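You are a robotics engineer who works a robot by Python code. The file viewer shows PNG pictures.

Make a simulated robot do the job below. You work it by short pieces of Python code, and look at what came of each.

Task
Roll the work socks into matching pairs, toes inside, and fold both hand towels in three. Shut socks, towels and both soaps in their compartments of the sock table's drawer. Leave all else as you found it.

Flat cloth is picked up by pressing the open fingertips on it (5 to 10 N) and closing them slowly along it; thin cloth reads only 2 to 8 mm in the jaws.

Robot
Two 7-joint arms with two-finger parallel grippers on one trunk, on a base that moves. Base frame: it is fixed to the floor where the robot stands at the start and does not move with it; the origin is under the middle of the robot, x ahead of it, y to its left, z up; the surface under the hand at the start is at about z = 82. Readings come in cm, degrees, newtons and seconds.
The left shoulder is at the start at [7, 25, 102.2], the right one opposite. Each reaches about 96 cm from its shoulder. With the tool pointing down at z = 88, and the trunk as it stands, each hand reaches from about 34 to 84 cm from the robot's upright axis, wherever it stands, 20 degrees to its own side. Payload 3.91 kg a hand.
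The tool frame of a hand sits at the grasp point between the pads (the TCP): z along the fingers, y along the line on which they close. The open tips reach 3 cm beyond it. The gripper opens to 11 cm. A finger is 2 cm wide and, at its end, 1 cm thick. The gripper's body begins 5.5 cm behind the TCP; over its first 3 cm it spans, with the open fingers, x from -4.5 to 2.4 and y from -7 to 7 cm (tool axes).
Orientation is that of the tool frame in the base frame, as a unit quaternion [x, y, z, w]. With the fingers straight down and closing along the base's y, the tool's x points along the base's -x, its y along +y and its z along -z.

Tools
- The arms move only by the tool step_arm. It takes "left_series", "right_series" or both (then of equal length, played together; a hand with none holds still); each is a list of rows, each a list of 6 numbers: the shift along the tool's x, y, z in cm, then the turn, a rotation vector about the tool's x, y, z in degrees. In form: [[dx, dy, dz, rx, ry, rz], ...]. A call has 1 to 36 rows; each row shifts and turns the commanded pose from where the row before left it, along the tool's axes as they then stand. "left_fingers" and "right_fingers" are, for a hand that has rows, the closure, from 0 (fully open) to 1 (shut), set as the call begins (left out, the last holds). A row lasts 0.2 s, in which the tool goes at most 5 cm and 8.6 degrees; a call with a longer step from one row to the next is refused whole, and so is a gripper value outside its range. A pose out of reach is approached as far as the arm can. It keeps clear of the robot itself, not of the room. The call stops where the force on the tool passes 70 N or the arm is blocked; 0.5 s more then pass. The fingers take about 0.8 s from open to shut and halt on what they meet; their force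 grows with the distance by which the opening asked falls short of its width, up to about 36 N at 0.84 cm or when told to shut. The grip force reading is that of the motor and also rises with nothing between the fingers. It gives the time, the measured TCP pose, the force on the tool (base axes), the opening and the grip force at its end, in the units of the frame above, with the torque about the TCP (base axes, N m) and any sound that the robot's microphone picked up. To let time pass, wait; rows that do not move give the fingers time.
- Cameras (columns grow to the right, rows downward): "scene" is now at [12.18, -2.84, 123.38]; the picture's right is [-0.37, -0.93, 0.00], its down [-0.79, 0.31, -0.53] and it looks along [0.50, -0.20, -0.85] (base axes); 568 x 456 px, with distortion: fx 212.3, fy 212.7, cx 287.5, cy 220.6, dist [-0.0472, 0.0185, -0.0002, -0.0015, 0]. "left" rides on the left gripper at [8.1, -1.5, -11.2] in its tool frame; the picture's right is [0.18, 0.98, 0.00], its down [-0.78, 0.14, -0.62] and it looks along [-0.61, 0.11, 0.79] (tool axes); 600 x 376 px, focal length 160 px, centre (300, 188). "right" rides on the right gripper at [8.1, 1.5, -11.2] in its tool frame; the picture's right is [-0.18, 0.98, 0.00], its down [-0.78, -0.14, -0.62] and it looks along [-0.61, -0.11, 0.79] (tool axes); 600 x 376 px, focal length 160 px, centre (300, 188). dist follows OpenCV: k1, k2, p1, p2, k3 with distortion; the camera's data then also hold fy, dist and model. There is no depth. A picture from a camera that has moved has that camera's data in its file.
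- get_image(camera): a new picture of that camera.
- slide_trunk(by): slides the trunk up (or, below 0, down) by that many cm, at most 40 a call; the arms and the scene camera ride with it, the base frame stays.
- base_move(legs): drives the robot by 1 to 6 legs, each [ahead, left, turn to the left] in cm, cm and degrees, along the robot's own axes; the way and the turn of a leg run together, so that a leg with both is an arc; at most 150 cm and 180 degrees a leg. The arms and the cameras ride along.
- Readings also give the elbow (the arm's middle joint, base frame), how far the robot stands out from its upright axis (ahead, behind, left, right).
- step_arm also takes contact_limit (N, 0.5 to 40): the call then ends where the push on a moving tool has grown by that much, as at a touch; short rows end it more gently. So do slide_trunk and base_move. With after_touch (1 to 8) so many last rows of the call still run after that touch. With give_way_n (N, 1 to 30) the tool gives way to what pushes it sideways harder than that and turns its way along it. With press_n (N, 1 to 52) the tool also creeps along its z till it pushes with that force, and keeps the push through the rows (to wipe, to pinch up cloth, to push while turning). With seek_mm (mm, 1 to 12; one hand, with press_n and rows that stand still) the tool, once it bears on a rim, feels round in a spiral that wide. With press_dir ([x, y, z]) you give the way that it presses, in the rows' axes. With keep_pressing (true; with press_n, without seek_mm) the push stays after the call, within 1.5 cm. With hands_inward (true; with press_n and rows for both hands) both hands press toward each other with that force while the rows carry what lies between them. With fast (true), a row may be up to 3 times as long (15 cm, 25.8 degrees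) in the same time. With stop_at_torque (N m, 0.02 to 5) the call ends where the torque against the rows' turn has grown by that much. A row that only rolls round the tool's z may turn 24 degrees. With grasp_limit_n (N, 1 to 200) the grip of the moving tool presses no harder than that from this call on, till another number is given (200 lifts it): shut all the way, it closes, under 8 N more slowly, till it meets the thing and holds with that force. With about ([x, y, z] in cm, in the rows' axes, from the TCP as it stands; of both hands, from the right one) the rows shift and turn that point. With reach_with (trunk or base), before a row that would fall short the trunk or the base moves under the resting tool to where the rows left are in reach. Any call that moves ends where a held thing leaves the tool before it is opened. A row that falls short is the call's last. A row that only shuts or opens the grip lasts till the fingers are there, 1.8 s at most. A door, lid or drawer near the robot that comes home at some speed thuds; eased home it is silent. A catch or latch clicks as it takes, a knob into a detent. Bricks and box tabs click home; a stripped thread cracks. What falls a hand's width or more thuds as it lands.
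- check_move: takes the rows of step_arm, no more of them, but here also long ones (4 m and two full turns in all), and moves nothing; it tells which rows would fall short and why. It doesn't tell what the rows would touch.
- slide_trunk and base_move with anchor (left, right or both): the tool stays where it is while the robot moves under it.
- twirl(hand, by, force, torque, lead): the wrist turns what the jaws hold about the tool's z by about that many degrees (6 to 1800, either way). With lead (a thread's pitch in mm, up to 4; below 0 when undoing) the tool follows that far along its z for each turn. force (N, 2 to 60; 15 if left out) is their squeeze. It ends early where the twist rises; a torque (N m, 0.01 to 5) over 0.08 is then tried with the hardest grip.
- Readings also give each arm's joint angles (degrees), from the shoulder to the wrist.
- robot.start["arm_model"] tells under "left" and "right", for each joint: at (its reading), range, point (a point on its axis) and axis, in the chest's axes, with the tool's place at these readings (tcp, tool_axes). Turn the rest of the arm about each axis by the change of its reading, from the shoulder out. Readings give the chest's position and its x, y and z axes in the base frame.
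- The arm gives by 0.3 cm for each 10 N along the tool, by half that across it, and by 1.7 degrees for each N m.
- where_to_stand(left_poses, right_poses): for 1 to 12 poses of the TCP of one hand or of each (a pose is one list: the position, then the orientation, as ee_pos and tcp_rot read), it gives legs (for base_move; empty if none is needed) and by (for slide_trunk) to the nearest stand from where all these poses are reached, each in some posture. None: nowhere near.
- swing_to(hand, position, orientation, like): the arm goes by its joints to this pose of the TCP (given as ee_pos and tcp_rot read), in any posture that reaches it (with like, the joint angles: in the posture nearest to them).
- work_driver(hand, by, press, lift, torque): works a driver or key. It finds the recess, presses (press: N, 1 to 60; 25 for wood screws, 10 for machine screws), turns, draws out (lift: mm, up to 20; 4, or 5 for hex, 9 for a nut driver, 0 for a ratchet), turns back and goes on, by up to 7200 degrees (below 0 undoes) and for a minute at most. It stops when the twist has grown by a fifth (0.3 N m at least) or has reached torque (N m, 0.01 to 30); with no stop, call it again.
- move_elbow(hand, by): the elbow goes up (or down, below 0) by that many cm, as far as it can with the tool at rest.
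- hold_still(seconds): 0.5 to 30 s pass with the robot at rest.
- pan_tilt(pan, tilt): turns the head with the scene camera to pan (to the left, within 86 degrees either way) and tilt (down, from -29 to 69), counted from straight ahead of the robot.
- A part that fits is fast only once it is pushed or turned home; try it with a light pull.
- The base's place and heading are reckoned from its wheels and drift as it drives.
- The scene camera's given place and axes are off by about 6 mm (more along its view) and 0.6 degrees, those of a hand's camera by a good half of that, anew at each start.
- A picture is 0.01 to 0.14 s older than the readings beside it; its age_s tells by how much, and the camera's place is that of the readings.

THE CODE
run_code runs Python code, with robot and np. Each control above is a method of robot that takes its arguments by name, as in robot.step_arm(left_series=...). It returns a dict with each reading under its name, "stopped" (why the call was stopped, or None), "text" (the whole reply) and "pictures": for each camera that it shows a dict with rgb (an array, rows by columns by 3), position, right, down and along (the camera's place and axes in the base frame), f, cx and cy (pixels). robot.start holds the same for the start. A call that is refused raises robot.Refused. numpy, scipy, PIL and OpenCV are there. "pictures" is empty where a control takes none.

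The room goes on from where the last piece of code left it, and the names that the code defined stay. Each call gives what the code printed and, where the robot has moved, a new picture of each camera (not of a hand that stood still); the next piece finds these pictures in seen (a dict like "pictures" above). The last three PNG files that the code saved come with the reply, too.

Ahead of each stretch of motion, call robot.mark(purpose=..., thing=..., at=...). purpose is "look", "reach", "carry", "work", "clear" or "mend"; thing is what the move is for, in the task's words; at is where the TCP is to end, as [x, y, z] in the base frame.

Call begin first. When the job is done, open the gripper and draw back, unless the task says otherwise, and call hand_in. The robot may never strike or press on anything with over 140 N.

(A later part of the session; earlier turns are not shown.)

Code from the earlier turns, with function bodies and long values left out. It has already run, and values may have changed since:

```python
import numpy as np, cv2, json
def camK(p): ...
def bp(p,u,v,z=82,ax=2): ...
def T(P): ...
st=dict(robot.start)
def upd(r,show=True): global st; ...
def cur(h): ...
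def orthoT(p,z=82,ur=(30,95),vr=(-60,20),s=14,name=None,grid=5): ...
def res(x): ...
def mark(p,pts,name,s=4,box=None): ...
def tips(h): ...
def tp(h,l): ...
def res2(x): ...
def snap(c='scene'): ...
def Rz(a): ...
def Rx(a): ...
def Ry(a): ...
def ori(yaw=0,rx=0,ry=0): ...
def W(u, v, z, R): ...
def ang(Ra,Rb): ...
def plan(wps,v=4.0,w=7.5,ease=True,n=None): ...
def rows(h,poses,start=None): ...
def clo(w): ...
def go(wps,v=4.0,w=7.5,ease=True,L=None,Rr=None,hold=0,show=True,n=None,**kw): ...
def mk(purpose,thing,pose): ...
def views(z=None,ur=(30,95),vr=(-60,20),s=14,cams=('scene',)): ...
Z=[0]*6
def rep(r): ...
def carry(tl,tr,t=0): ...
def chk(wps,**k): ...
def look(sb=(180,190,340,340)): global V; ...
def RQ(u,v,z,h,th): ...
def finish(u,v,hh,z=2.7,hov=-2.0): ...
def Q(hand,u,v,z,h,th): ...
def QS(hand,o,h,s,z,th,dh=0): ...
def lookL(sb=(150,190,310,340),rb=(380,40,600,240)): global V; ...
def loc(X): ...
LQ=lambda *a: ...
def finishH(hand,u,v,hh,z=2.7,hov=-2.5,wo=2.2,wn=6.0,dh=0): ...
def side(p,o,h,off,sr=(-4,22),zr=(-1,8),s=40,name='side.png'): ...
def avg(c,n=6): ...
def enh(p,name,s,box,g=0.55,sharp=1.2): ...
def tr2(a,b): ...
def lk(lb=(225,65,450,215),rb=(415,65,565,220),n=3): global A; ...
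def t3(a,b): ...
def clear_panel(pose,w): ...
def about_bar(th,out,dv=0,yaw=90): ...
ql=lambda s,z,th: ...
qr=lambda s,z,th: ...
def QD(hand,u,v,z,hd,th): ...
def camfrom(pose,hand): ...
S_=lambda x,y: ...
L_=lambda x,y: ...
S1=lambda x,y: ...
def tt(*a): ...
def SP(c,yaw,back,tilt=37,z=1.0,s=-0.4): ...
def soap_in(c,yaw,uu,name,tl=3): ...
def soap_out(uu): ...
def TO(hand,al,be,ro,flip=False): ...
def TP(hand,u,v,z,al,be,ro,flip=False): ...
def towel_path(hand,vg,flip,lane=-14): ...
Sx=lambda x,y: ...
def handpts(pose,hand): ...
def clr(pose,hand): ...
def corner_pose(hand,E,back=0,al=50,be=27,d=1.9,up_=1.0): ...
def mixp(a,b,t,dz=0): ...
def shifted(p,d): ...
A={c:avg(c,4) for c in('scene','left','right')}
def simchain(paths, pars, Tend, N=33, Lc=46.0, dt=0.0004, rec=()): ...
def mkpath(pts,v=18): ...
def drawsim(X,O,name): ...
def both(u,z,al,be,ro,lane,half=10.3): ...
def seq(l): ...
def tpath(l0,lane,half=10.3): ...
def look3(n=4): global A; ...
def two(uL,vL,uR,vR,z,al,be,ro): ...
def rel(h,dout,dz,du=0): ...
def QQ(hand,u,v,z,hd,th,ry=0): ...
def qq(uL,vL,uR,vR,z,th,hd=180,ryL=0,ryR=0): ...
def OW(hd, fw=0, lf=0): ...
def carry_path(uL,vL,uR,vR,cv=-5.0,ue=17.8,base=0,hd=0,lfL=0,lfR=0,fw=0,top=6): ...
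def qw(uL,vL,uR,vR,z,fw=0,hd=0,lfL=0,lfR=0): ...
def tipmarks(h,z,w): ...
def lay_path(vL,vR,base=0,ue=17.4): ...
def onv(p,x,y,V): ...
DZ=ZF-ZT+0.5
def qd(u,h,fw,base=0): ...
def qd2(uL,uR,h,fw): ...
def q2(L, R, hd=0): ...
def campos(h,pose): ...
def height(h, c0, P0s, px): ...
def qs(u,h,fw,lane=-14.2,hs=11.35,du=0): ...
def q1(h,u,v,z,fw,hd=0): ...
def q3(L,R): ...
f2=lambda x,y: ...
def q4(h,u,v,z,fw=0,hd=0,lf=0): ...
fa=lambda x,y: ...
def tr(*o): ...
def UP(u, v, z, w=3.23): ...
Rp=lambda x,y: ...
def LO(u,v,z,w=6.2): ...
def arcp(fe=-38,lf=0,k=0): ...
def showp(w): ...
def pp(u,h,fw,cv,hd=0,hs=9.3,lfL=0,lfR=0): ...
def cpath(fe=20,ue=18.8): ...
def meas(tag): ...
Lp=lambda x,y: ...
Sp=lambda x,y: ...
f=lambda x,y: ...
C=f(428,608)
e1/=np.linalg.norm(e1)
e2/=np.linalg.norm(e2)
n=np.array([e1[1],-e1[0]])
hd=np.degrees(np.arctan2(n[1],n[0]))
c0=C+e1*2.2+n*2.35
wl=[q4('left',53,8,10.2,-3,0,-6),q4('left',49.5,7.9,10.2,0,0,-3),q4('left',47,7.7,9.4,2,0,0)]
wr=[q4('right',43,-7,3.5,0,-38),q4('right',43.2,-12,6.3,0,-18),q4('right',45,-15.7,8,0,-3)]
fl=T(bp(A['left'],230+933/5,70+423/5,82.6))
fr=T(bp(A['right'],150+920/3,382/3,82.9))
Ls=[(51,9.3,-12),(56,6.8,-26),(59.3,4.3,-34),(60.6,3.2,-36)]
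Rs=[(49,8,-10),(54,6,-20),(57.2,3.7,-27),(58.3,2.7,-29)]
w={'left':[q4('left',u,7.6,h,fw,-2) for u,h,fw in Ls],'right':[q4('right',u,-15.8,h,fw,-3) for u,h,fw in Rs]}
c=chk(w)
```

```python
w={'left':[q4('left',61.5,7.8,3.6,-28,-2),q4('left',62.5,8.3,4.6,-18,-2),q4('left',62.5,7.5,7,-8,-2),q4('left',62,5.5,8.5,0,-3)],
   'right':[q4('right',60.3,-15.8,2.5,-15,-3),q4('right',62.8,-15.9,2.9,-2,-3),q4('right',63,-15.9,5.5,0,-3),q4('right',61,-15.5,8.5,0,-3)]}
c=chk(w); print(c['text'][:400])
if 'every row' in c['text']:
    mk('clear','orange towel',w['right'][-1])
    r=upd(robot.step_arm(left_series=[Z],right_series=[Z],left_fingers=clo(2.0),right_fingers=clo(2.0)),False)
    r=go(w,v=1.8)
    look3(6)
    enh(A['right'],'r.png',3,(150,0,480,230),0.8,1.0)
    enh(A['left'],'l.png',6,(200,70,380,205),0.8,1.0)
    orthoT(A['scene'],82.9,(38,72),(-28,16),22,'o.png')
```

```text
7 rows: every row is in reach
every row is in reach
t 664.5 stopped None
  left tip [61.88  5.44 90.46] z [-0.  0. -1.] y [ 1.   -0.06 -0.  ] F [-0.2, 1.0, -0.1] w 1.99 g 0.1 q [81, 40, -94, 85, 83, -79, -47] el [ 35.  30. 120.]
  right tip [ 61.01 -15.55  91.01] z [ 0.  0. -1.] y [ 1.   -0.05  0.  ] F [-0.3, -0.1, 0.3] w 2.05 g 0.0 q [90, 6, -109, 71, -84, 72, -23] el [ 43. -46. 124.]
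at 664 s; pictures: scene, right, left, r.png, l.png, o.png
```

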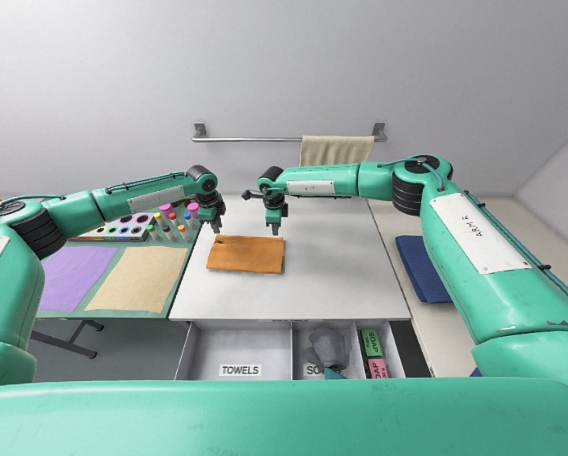

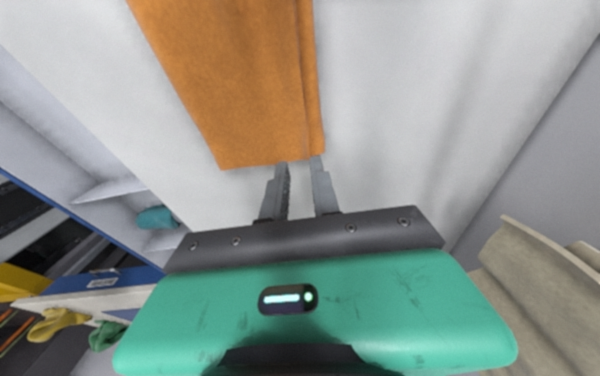

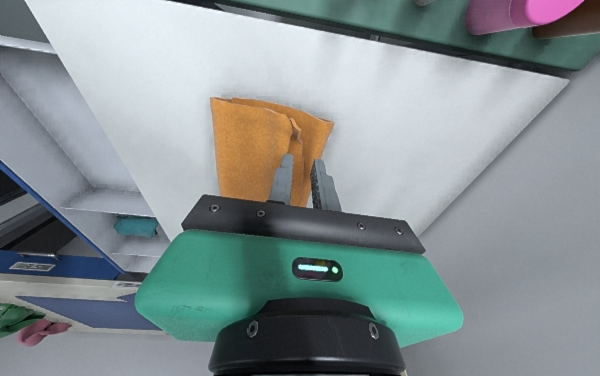

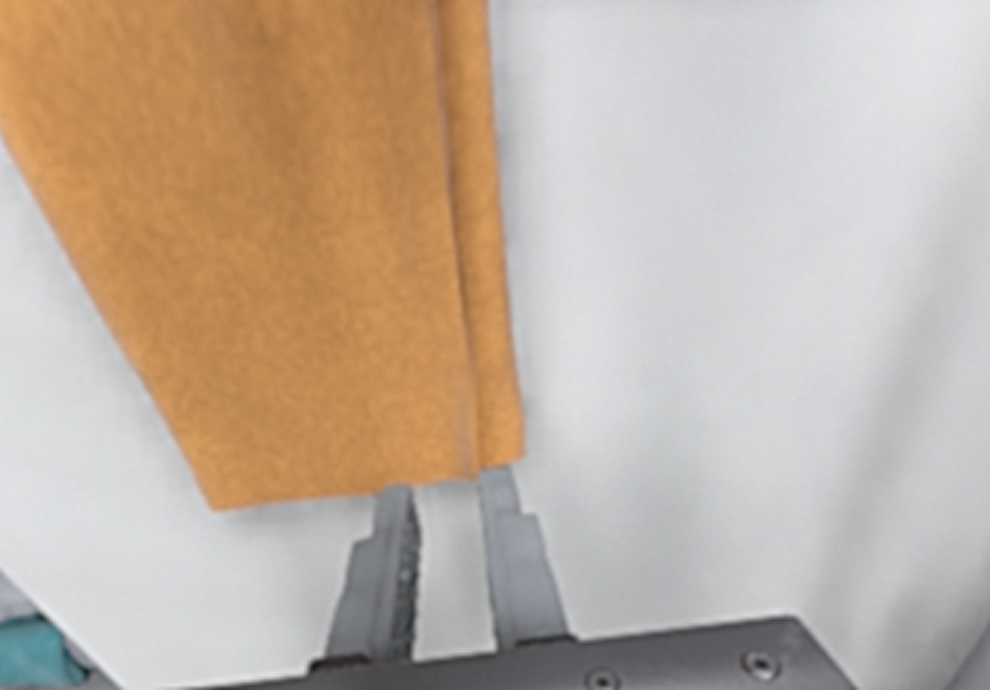

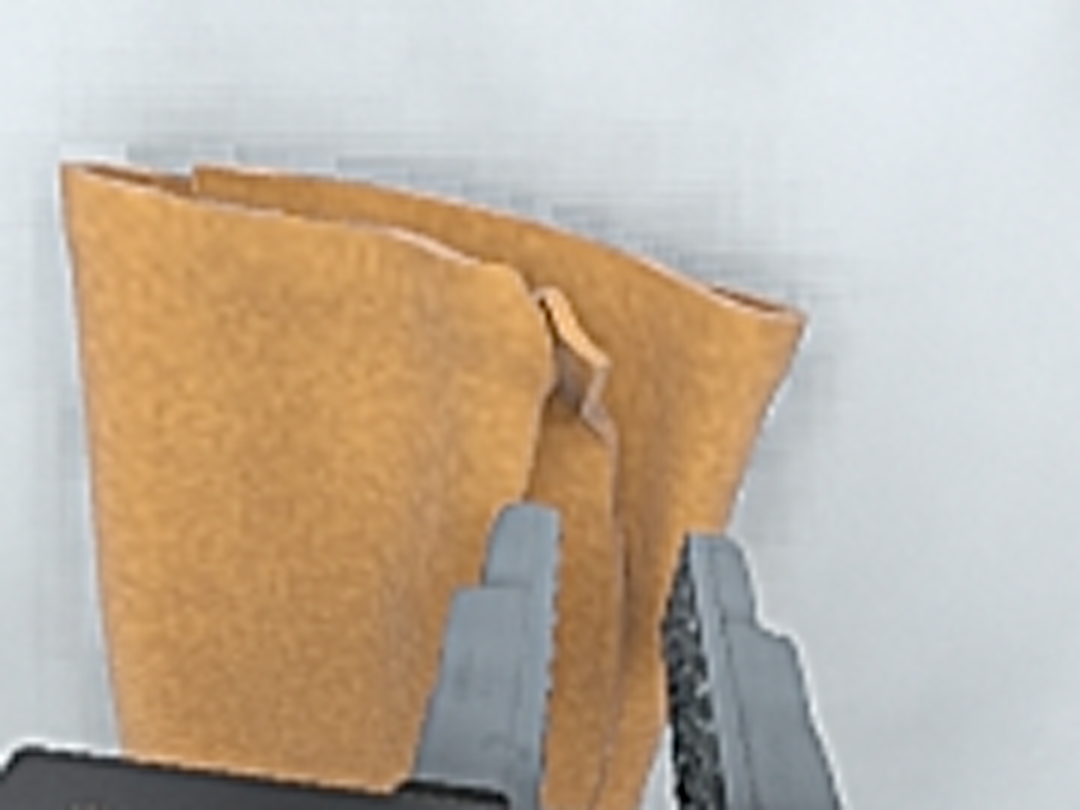

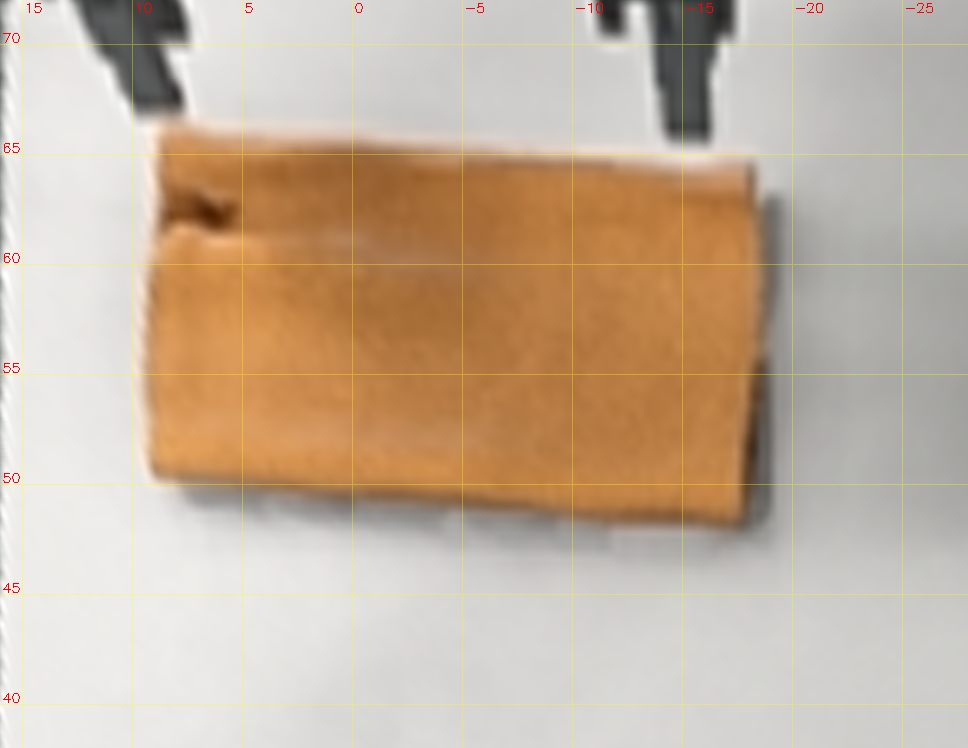

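```python
w={'left':[q4('left',62.3,4.2,3.8,0,-4)],'right':[q4('right',61.1,-14.2,3.8,0,-4)]}
mk('reach','orange towel',w['right'][-1])
r=go(w,v=2.5,L=5.4,Rr=5.4)
look3(6)
def fmarks(wd,z):
    for h in ('left','right'):
        p,R=cur(h); t=p+3*R[:,2]
        pts=[]
        for sy in (-1,1):
            for sx in (-1,1):
                q=t+R[:,1]*sy*wd/2+R[:,0]*sx*1.0; q[2]=z; pts.append(q)
        mark(A[h],pts,h[0]+'.png',5,(200,60,400,230))
fmarks(5.4,83.1)
```

```text
t 665.6 stopped None
  left tip [62.34  4.27 85.83] z [ 0.  0. -1.] y [ 1.   -0.07  0.  ] F [-0.5, 0.4, 0.0] w 5.4 g 0.0 q [77, 37, -96, 81, 82, -75, -48] el [ 35.  28. 118.]
  right tip [ 61.11 -14.2   86.32] z [-0. -0. -1.] y [ 1.   -0.07 -0.  ] F [-0.1, 0.0, 0.5] w 5.45 g 0.1 q [85, 3, -110, 65, -86, 70, -23] el [ 43. -44. 121.]
at 666 s; pictures: scene, right, left, l.png, r.png
```

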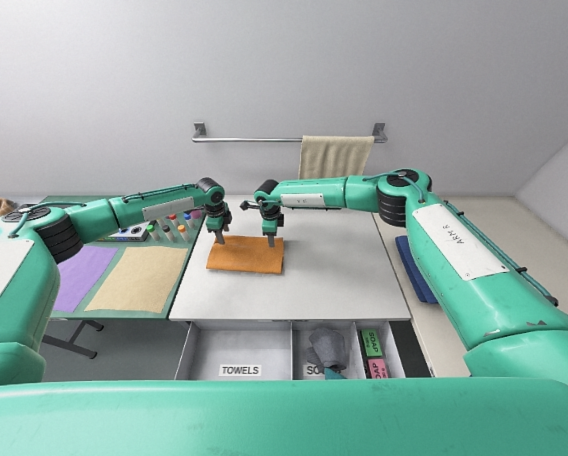

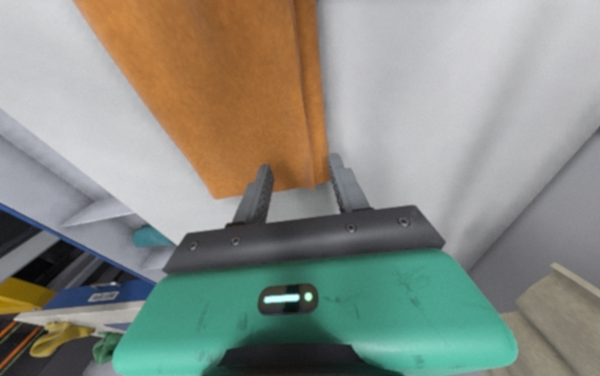

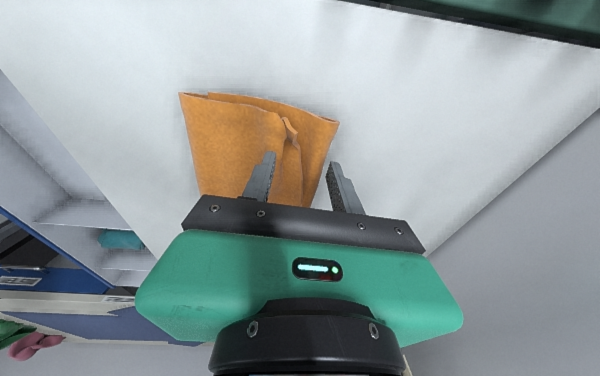

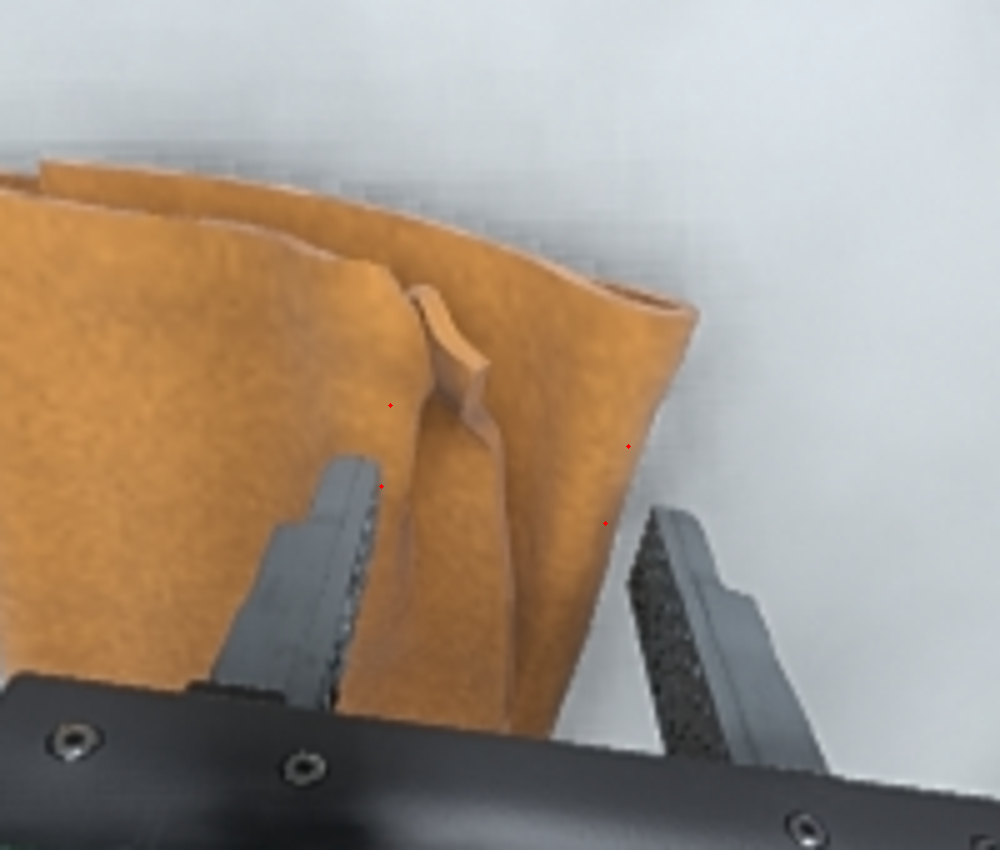

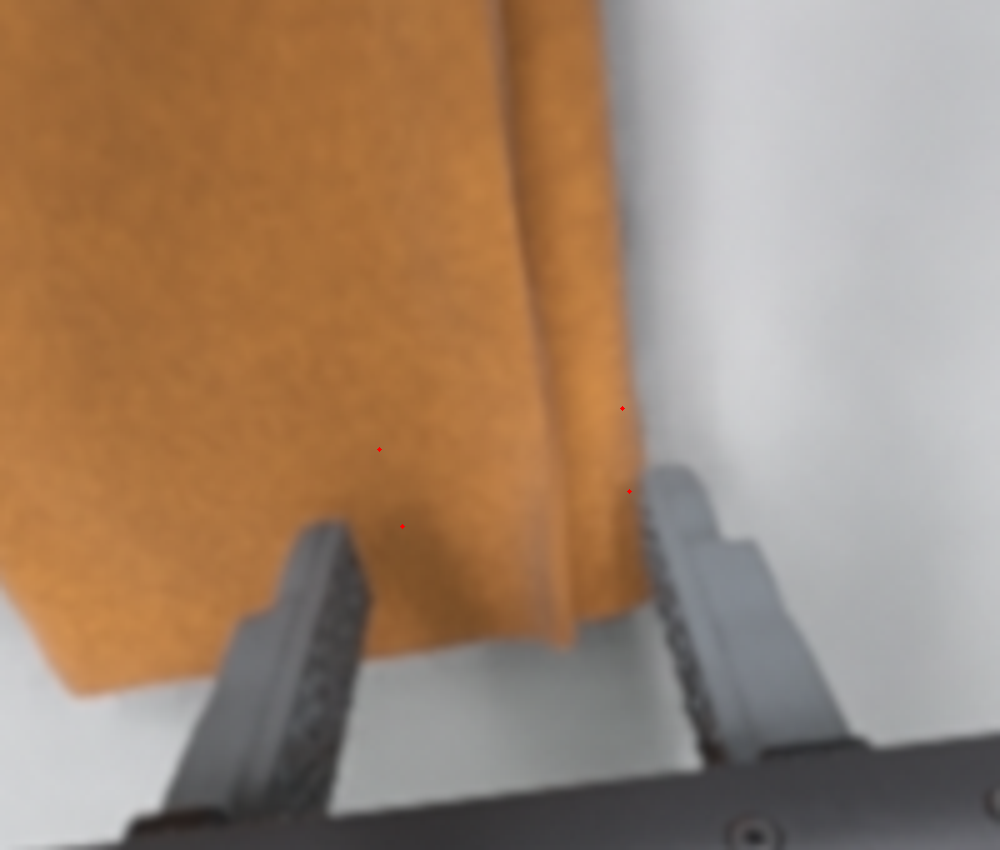

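```python
w={'left':[q4('left',61.9,4.1,2.2,0,-4),q4('left',61.9,4.1,1.25,0,-4)],'right':[q4('right',60.75,-14.2,2.2,0,-4),q4('right',60.75,-14.2,1.2,0,-4)]}
r=go(w,v=1.4,contact_limit=6,show=False)
r=upd(robot.step_arm(left_series=[Z]*3,right_series=[Z]*3,press_n=8),False)
mk('work','orange towel',cur('right'))
r=upd(robot.step_arm(left_series=[Z]*7,right_series=[Z]*7,press_n=8,left_fingers=1.0,right_fingers=1.0,grasp_limit_n=15))
look3(4)
enh(A['left'],'l.png',5,(200,60,400,230),0.8,0.8)
enh(A['right'],'r.png',5,(200,60,400,230),0.8,0.8)
```

```text
t 673.0 stopped None
  left tip [61.85  3.95 82.83] z [-0.   -0.01 -1.  ] y [ 1.   -0.07 -0.  ] F [-1.7, -0.6, 7.8] w 1.25 g 13.0 q [74, 36, -96, 79, 80, -73, -49] el [ 35.  28. 116.]
  right tip [ 60.78 -14.13  83.41] z [ 0.01 -0.   -1.  ] y [ 1.   -0.06  0.01] F [-0.3, 2.4, 8.5] w 1.43 g 12.0 q [83, 2, -111, 64, -88, 68, -24] el [ 43. -44. 119.]
at 673 s; pictures: scene, right, left, l.png, r.png
```

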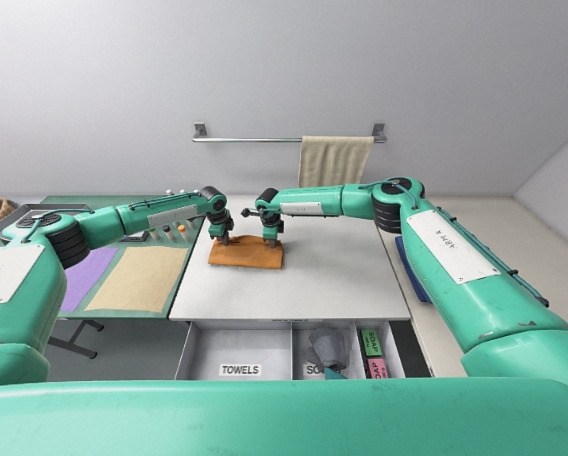

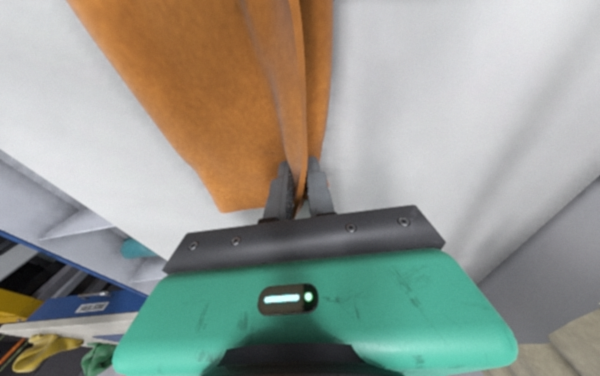

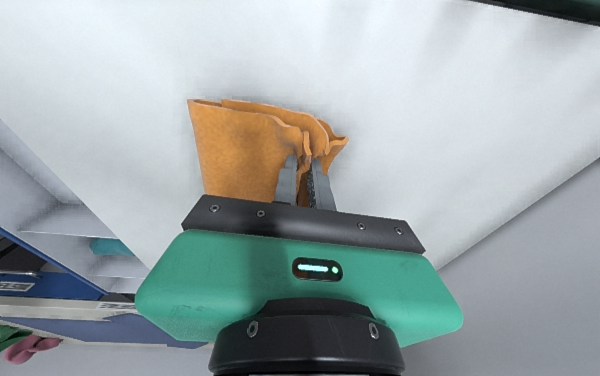

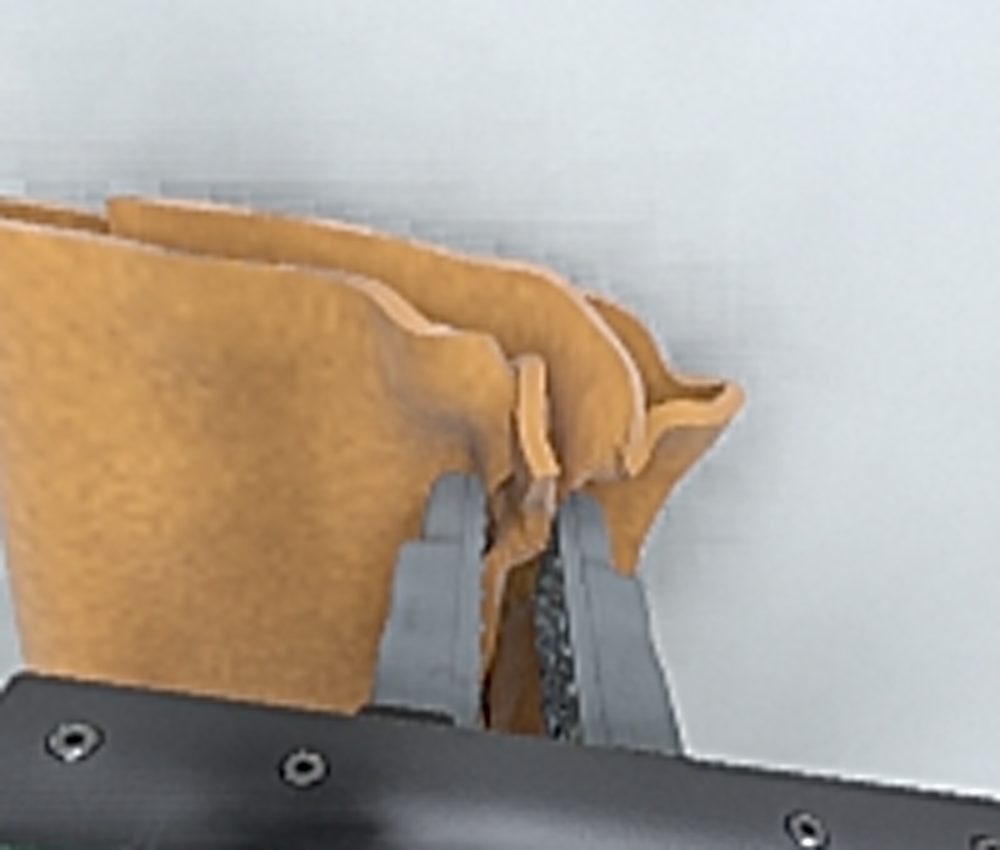

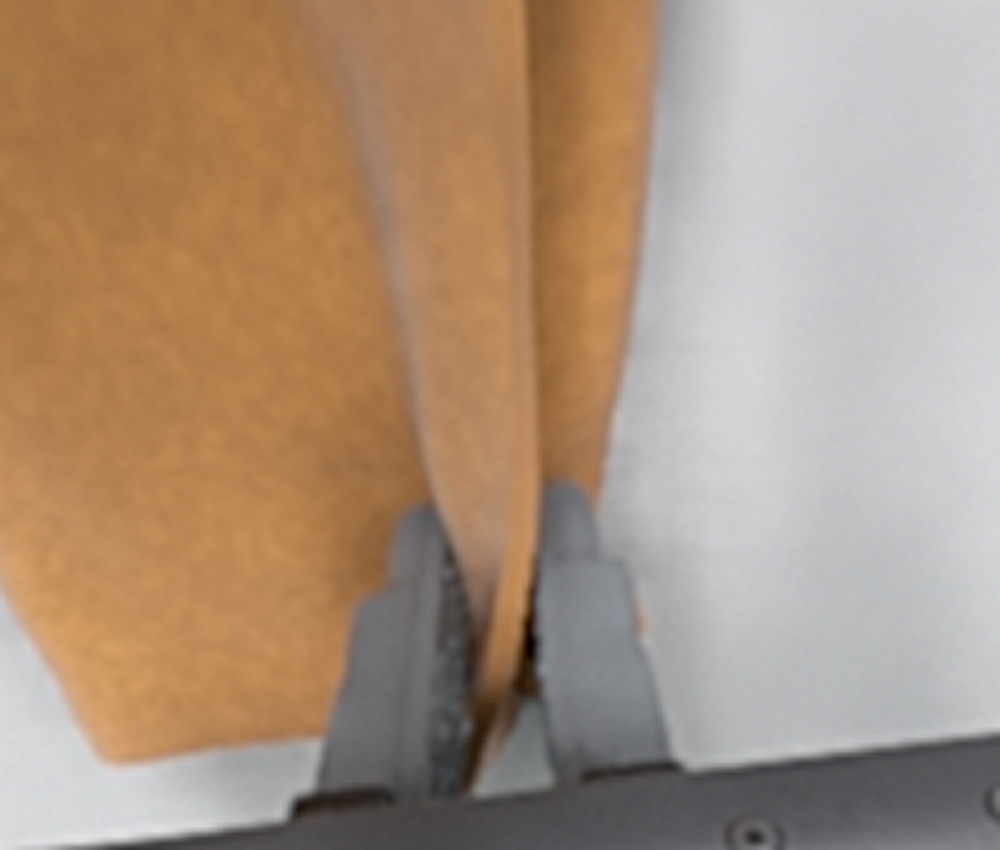

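```python
H=9.05
cp=[pp(60.6,4.5,0,-5.1,-3.5,H),pp(57.3,10.3,0,-5.1,-2,H),pp(52,13,0,-5.0,0,H),pp(44.5,10.3,0,-4.9,0,H),pp(36,6,0,-4.9,0,H),pp(29,2.3,3,-4.9,0,H),pp(25.2,-1,5,-4.9,0,H),pp(23.6,-4.6,8,-4.9,0,H),pp(21.4,-7.7,14,-4.9,0,H),pp(19.2,DZ+2.5,20,-4.9,0,H)]
w=seq(cp)
c=chk(w); print(c['text'][:300])
if 'every row' in c['text']:
    mk('carry','orange towel',w['right'][-1])
    r=go({h:w[h][:3] for h in w},v=2.8)
    look3(2); enh(A['scene'],'s.png',7,(180,190,320,310),0.8,0.8)
    if st['left_width']>0.8 and st['right_width']>0.8:
        r=go({h:w[h][3:] for h in w},v=2.2)
    look3(5)
    enh(A['left'],'l.png',6,(250,90,410,220),0.8,0.8)
    enh(A['right'],'r.png',4,(170,30,430,230),1.0,0.8)
```

```text
17 rows: every row is in reach
every row is in reach
t 674.9 stopped None
  left tip [52.03  4.07 94.61] z [ 0.  0. -1.] y [ 1.   -0.01  0.  ] F [-0.2, 0.3, -0.3] w 1.12 g 13.8 q [82, 48, -93, 107, 82, -83, -31] el [ 31.  34. 121.]
  right tip [ 52.03 -14.05  95.19] z [ 0. -0. -1.] y [ 1.   -0.01  0.  ] F [-0.1, 0.8, -0.1] w 1.23 g 13.1 q [94, 9, -107, 90, -86, 74, -10] el [ 43. -49. 128.]
t 680.7 stopped None
  left tip [19.14  4.   72.58] z [ 0.33 -0.   -0.94] y [0.94 0.   0.33] F [0.2, -1.5, 0.3] w 1.1 g 13.6 q [40, 56, -119, 136, -4, -78, 17] el [ 18.  38. 106.]
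  right tip [ 19.16 -14.08  73.17] z [ 0.34  0.   -0.94] y [0.94 0.01 0.34] F [-0.1, 2.0, 1.7] w 1.14 g 12.3 q [65, -9, -133, 116, -144, 87, 54] el [ 38. -37. 107.]
at 681 s; pictures: scene, right, left, s.png, l.png, r.png
```

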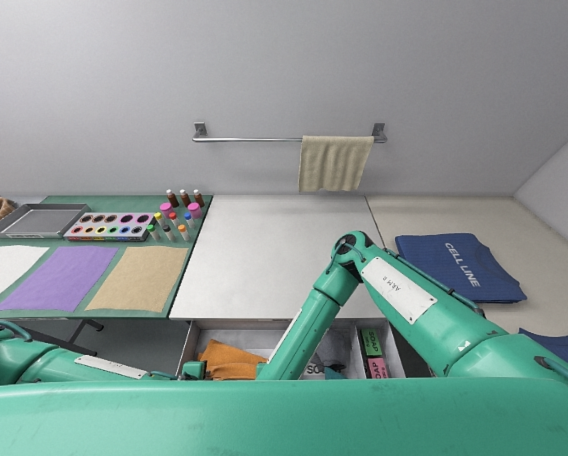

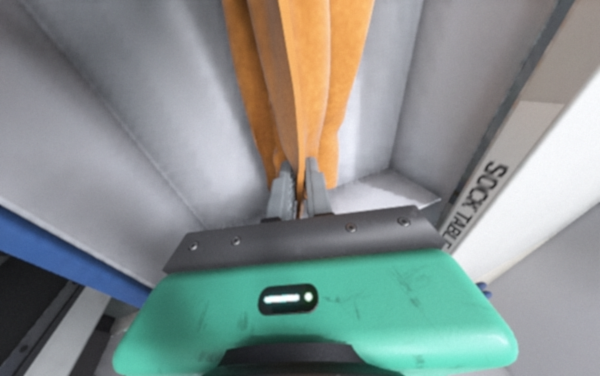

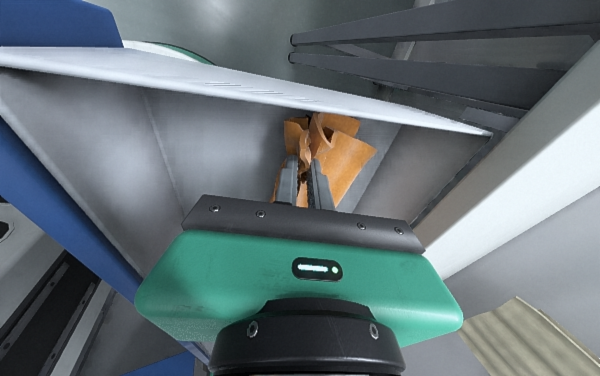

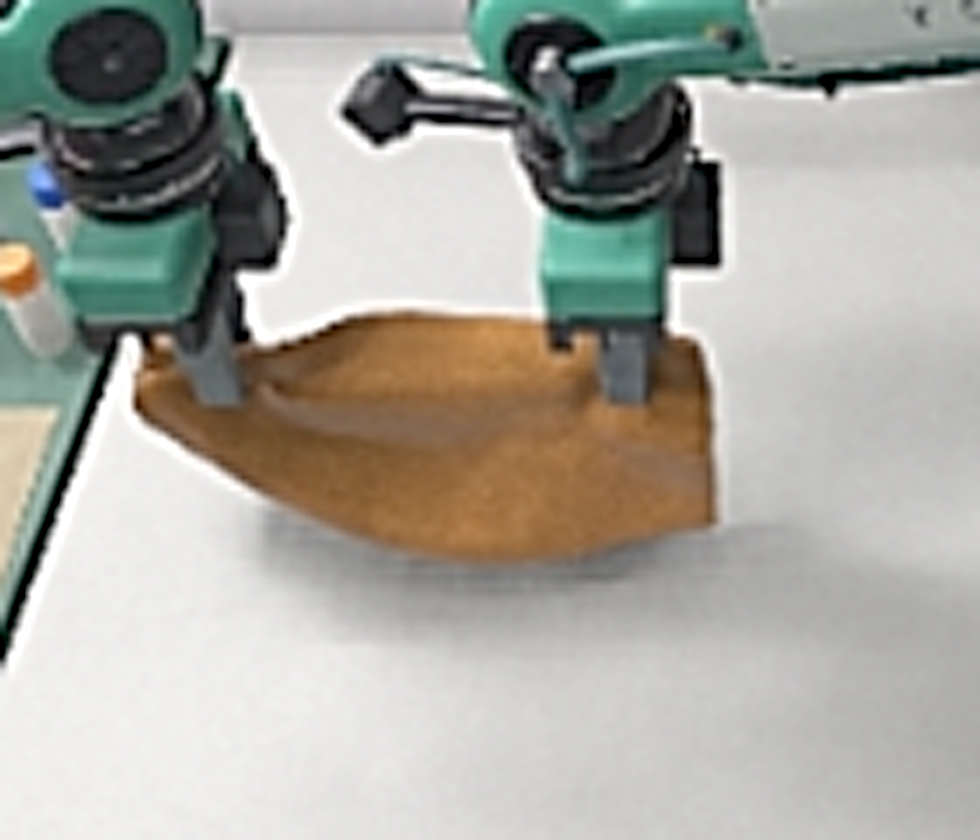

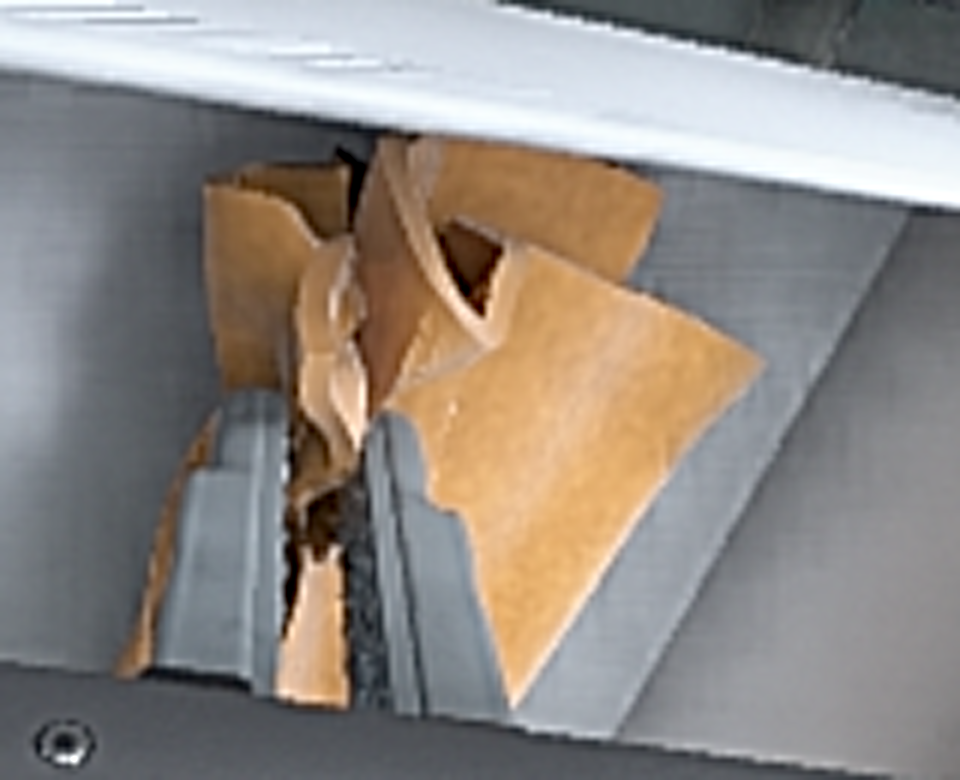

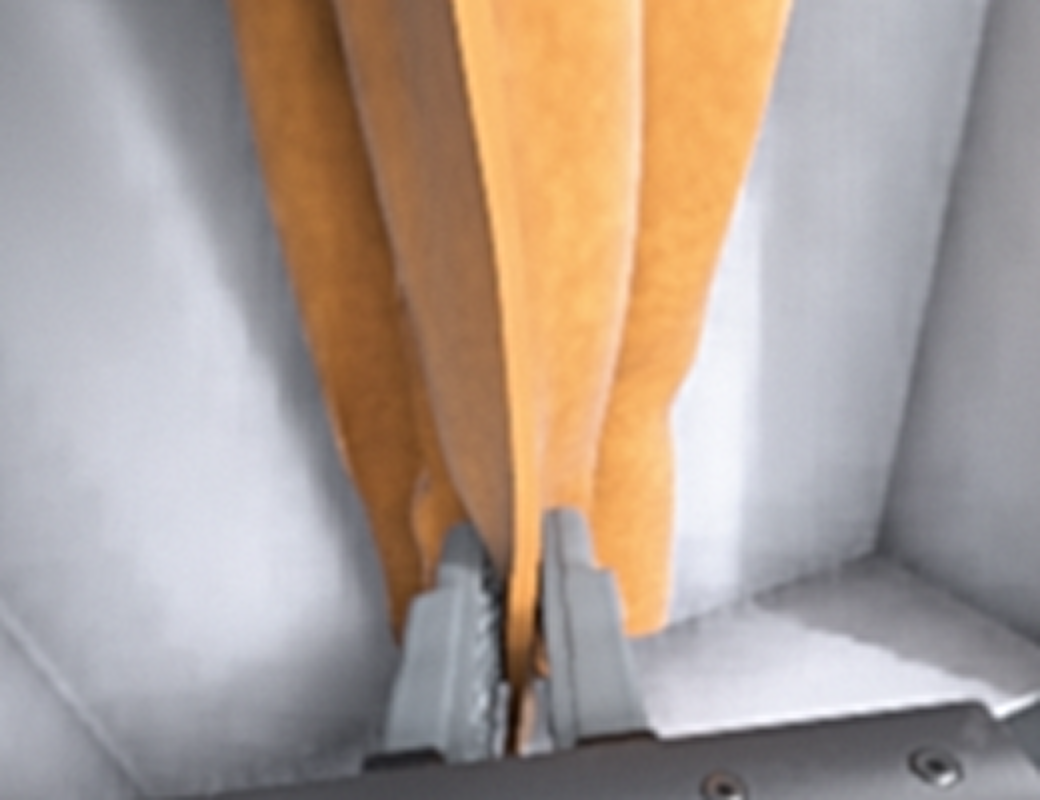

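```python
cp=[pp(20.5,DZ+6,12,-4.9,0,H),pp(24,DZ+11,5,-4.9,0,H),pp(29.5,DZ+15.5,3,-4.9,0,H)]
w=seq(cp)
c=chk(w); print(c['text'][:300])
if 'every row' in c['text']:
    mk('mend','orange towel',w['right'][-1])
    r=go(w,v=2.0,hold=2)
    look3(5)
    enh(A['scene'],'s.png',7,(170,290,320,400),0.8,0.8)
    enh(A['left'],'l.png',8,(250,80,370,200),0.8,0.8)
    enh(A['right'],'r.png',4,(170,0,430,230),1.0,0.8)
```

```text
5 rows: every row is in reach
every row is in reach
t 684.0 stopped None
  left tip [29.41  4.18 85.52] z [ 0.06  0.   -1.  ] y [ 1.   -0.    0.06] F [-0.4, -0.6, -0.5] w 1.03 g 16.2 q [67, 60, -104, 140, 52, -78, -4] el [ 23.  40. 116.]
  right tip [ 29.48 -13.95  86.09] z [ 0.05 -0.   -1.  ] y [1.   0.   0.05] F [-0.6, 1.2, 0.1] w 1.04 g 13.2 q [83, 6, -113, 119, -111, 75, 28] el [ 43. -46. 119.]
at 684 s; pictures: scene, right, left, s.png, l.png, r.png
```

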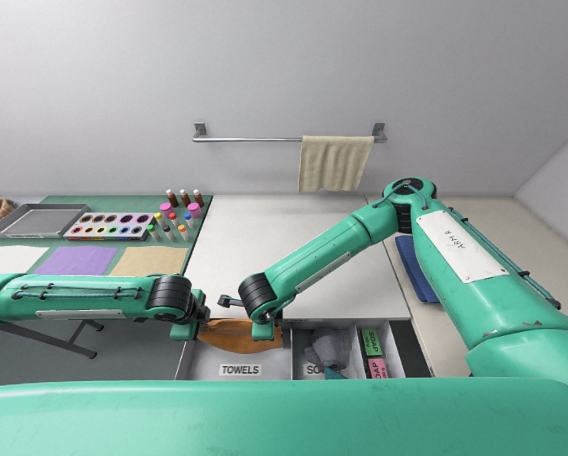

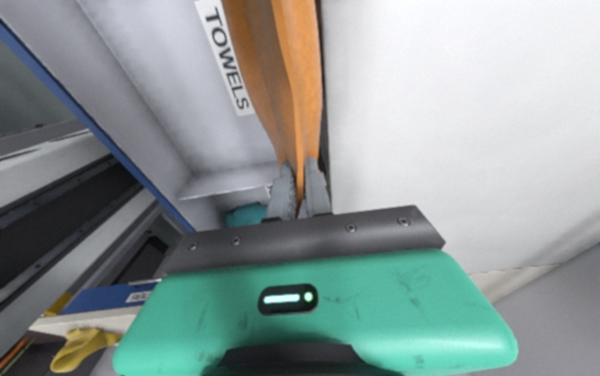

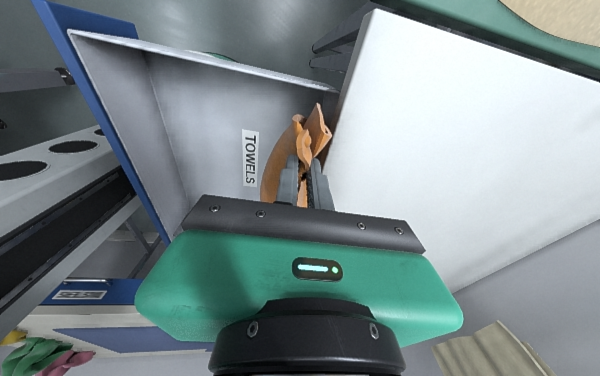

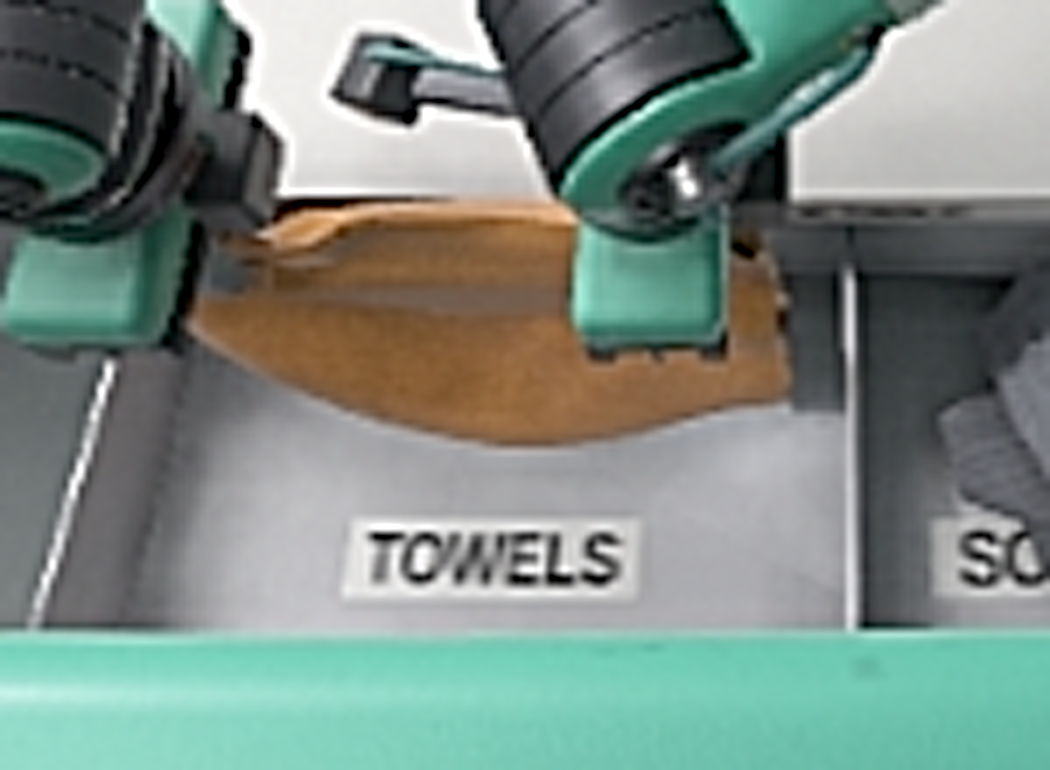

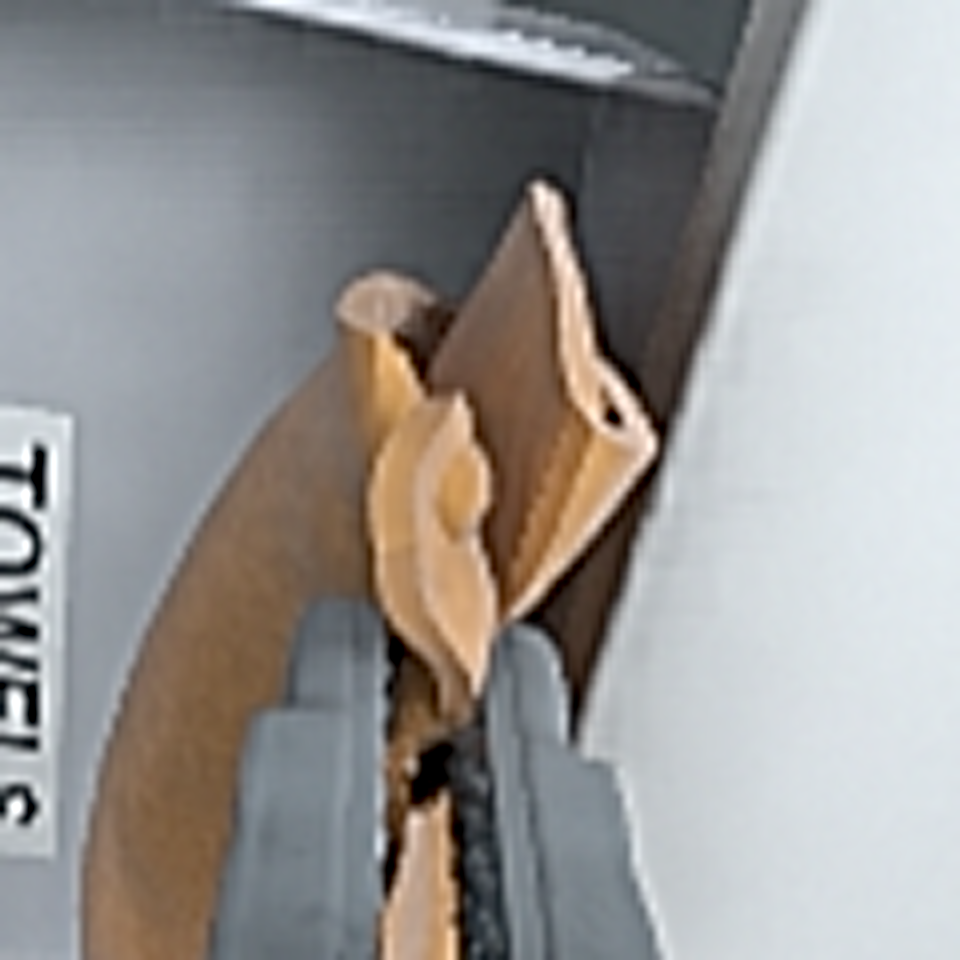

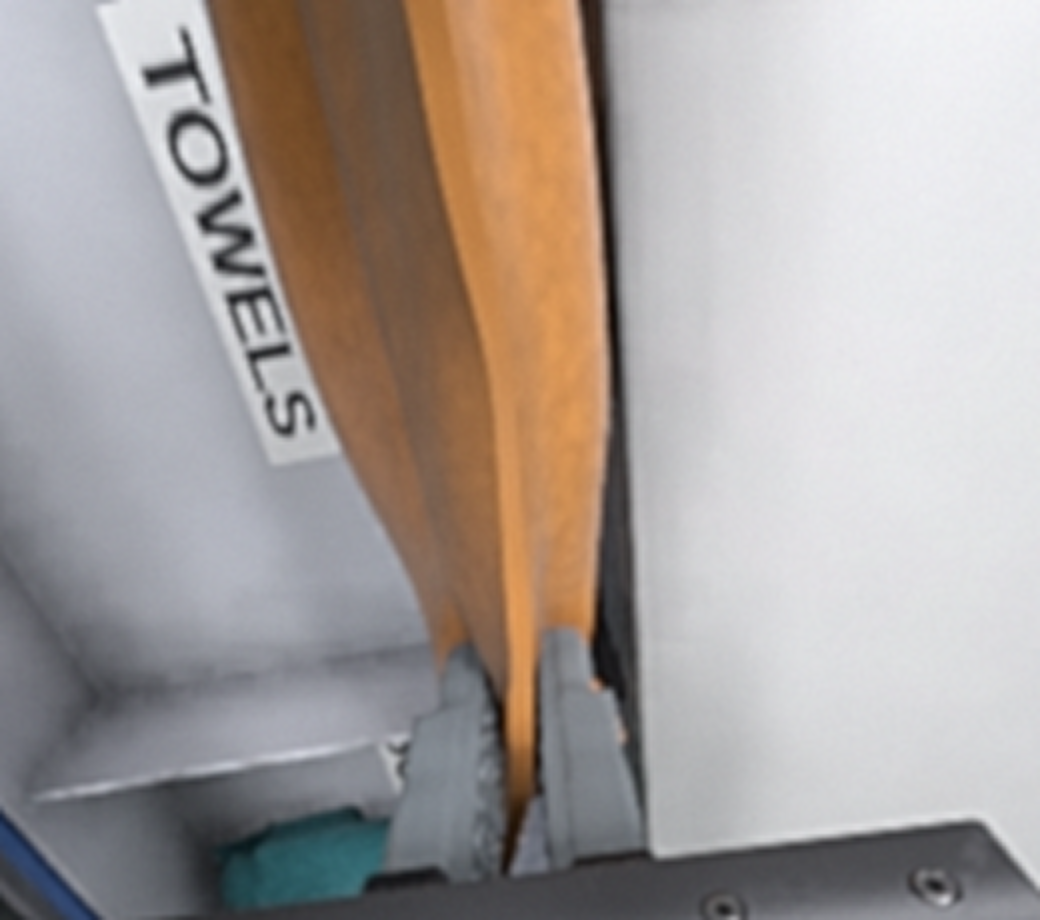

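```python
H=8.65
r=go(seq([pp(29.5,DZ+15.5,3,-4.9,0,H)]),v=0.5,hold=3)
look3(5)
enh(A['scene'],'s.png',7,(170,290,320,400),0.8,0.8)
enh(A['left'],'l.png',8,(250,80,370,200),0.8,0.8)
enh(A['right'],'r.png',4,(170,0,430,230),1.0,0.8)
```

```text
t 685.1 stopped None
  left tip [29.52  3.79 85.53] z [ 0.06  0.   -1.  ] y [1.   0.   0.06] F [-0.3, 0.5, -0.3] w 1.03 g 16.3 q [67, 59, -104, 139, 53, -78, -4] el [ 23.  39. 116.]
  right tip [ 29.49 -13.6   85.99] z [ 0.05  0.   -1.  ] y [1.   0.   0.05] F [-0.3, 0.0, 0.0] w 1.03 g 12.6 q [82, 5, -113, 119, -112, 75, 28] el [ 42. -46. 119.]
at 685 s; pictures: scene, right, left, s.png, l.png, r.png
```

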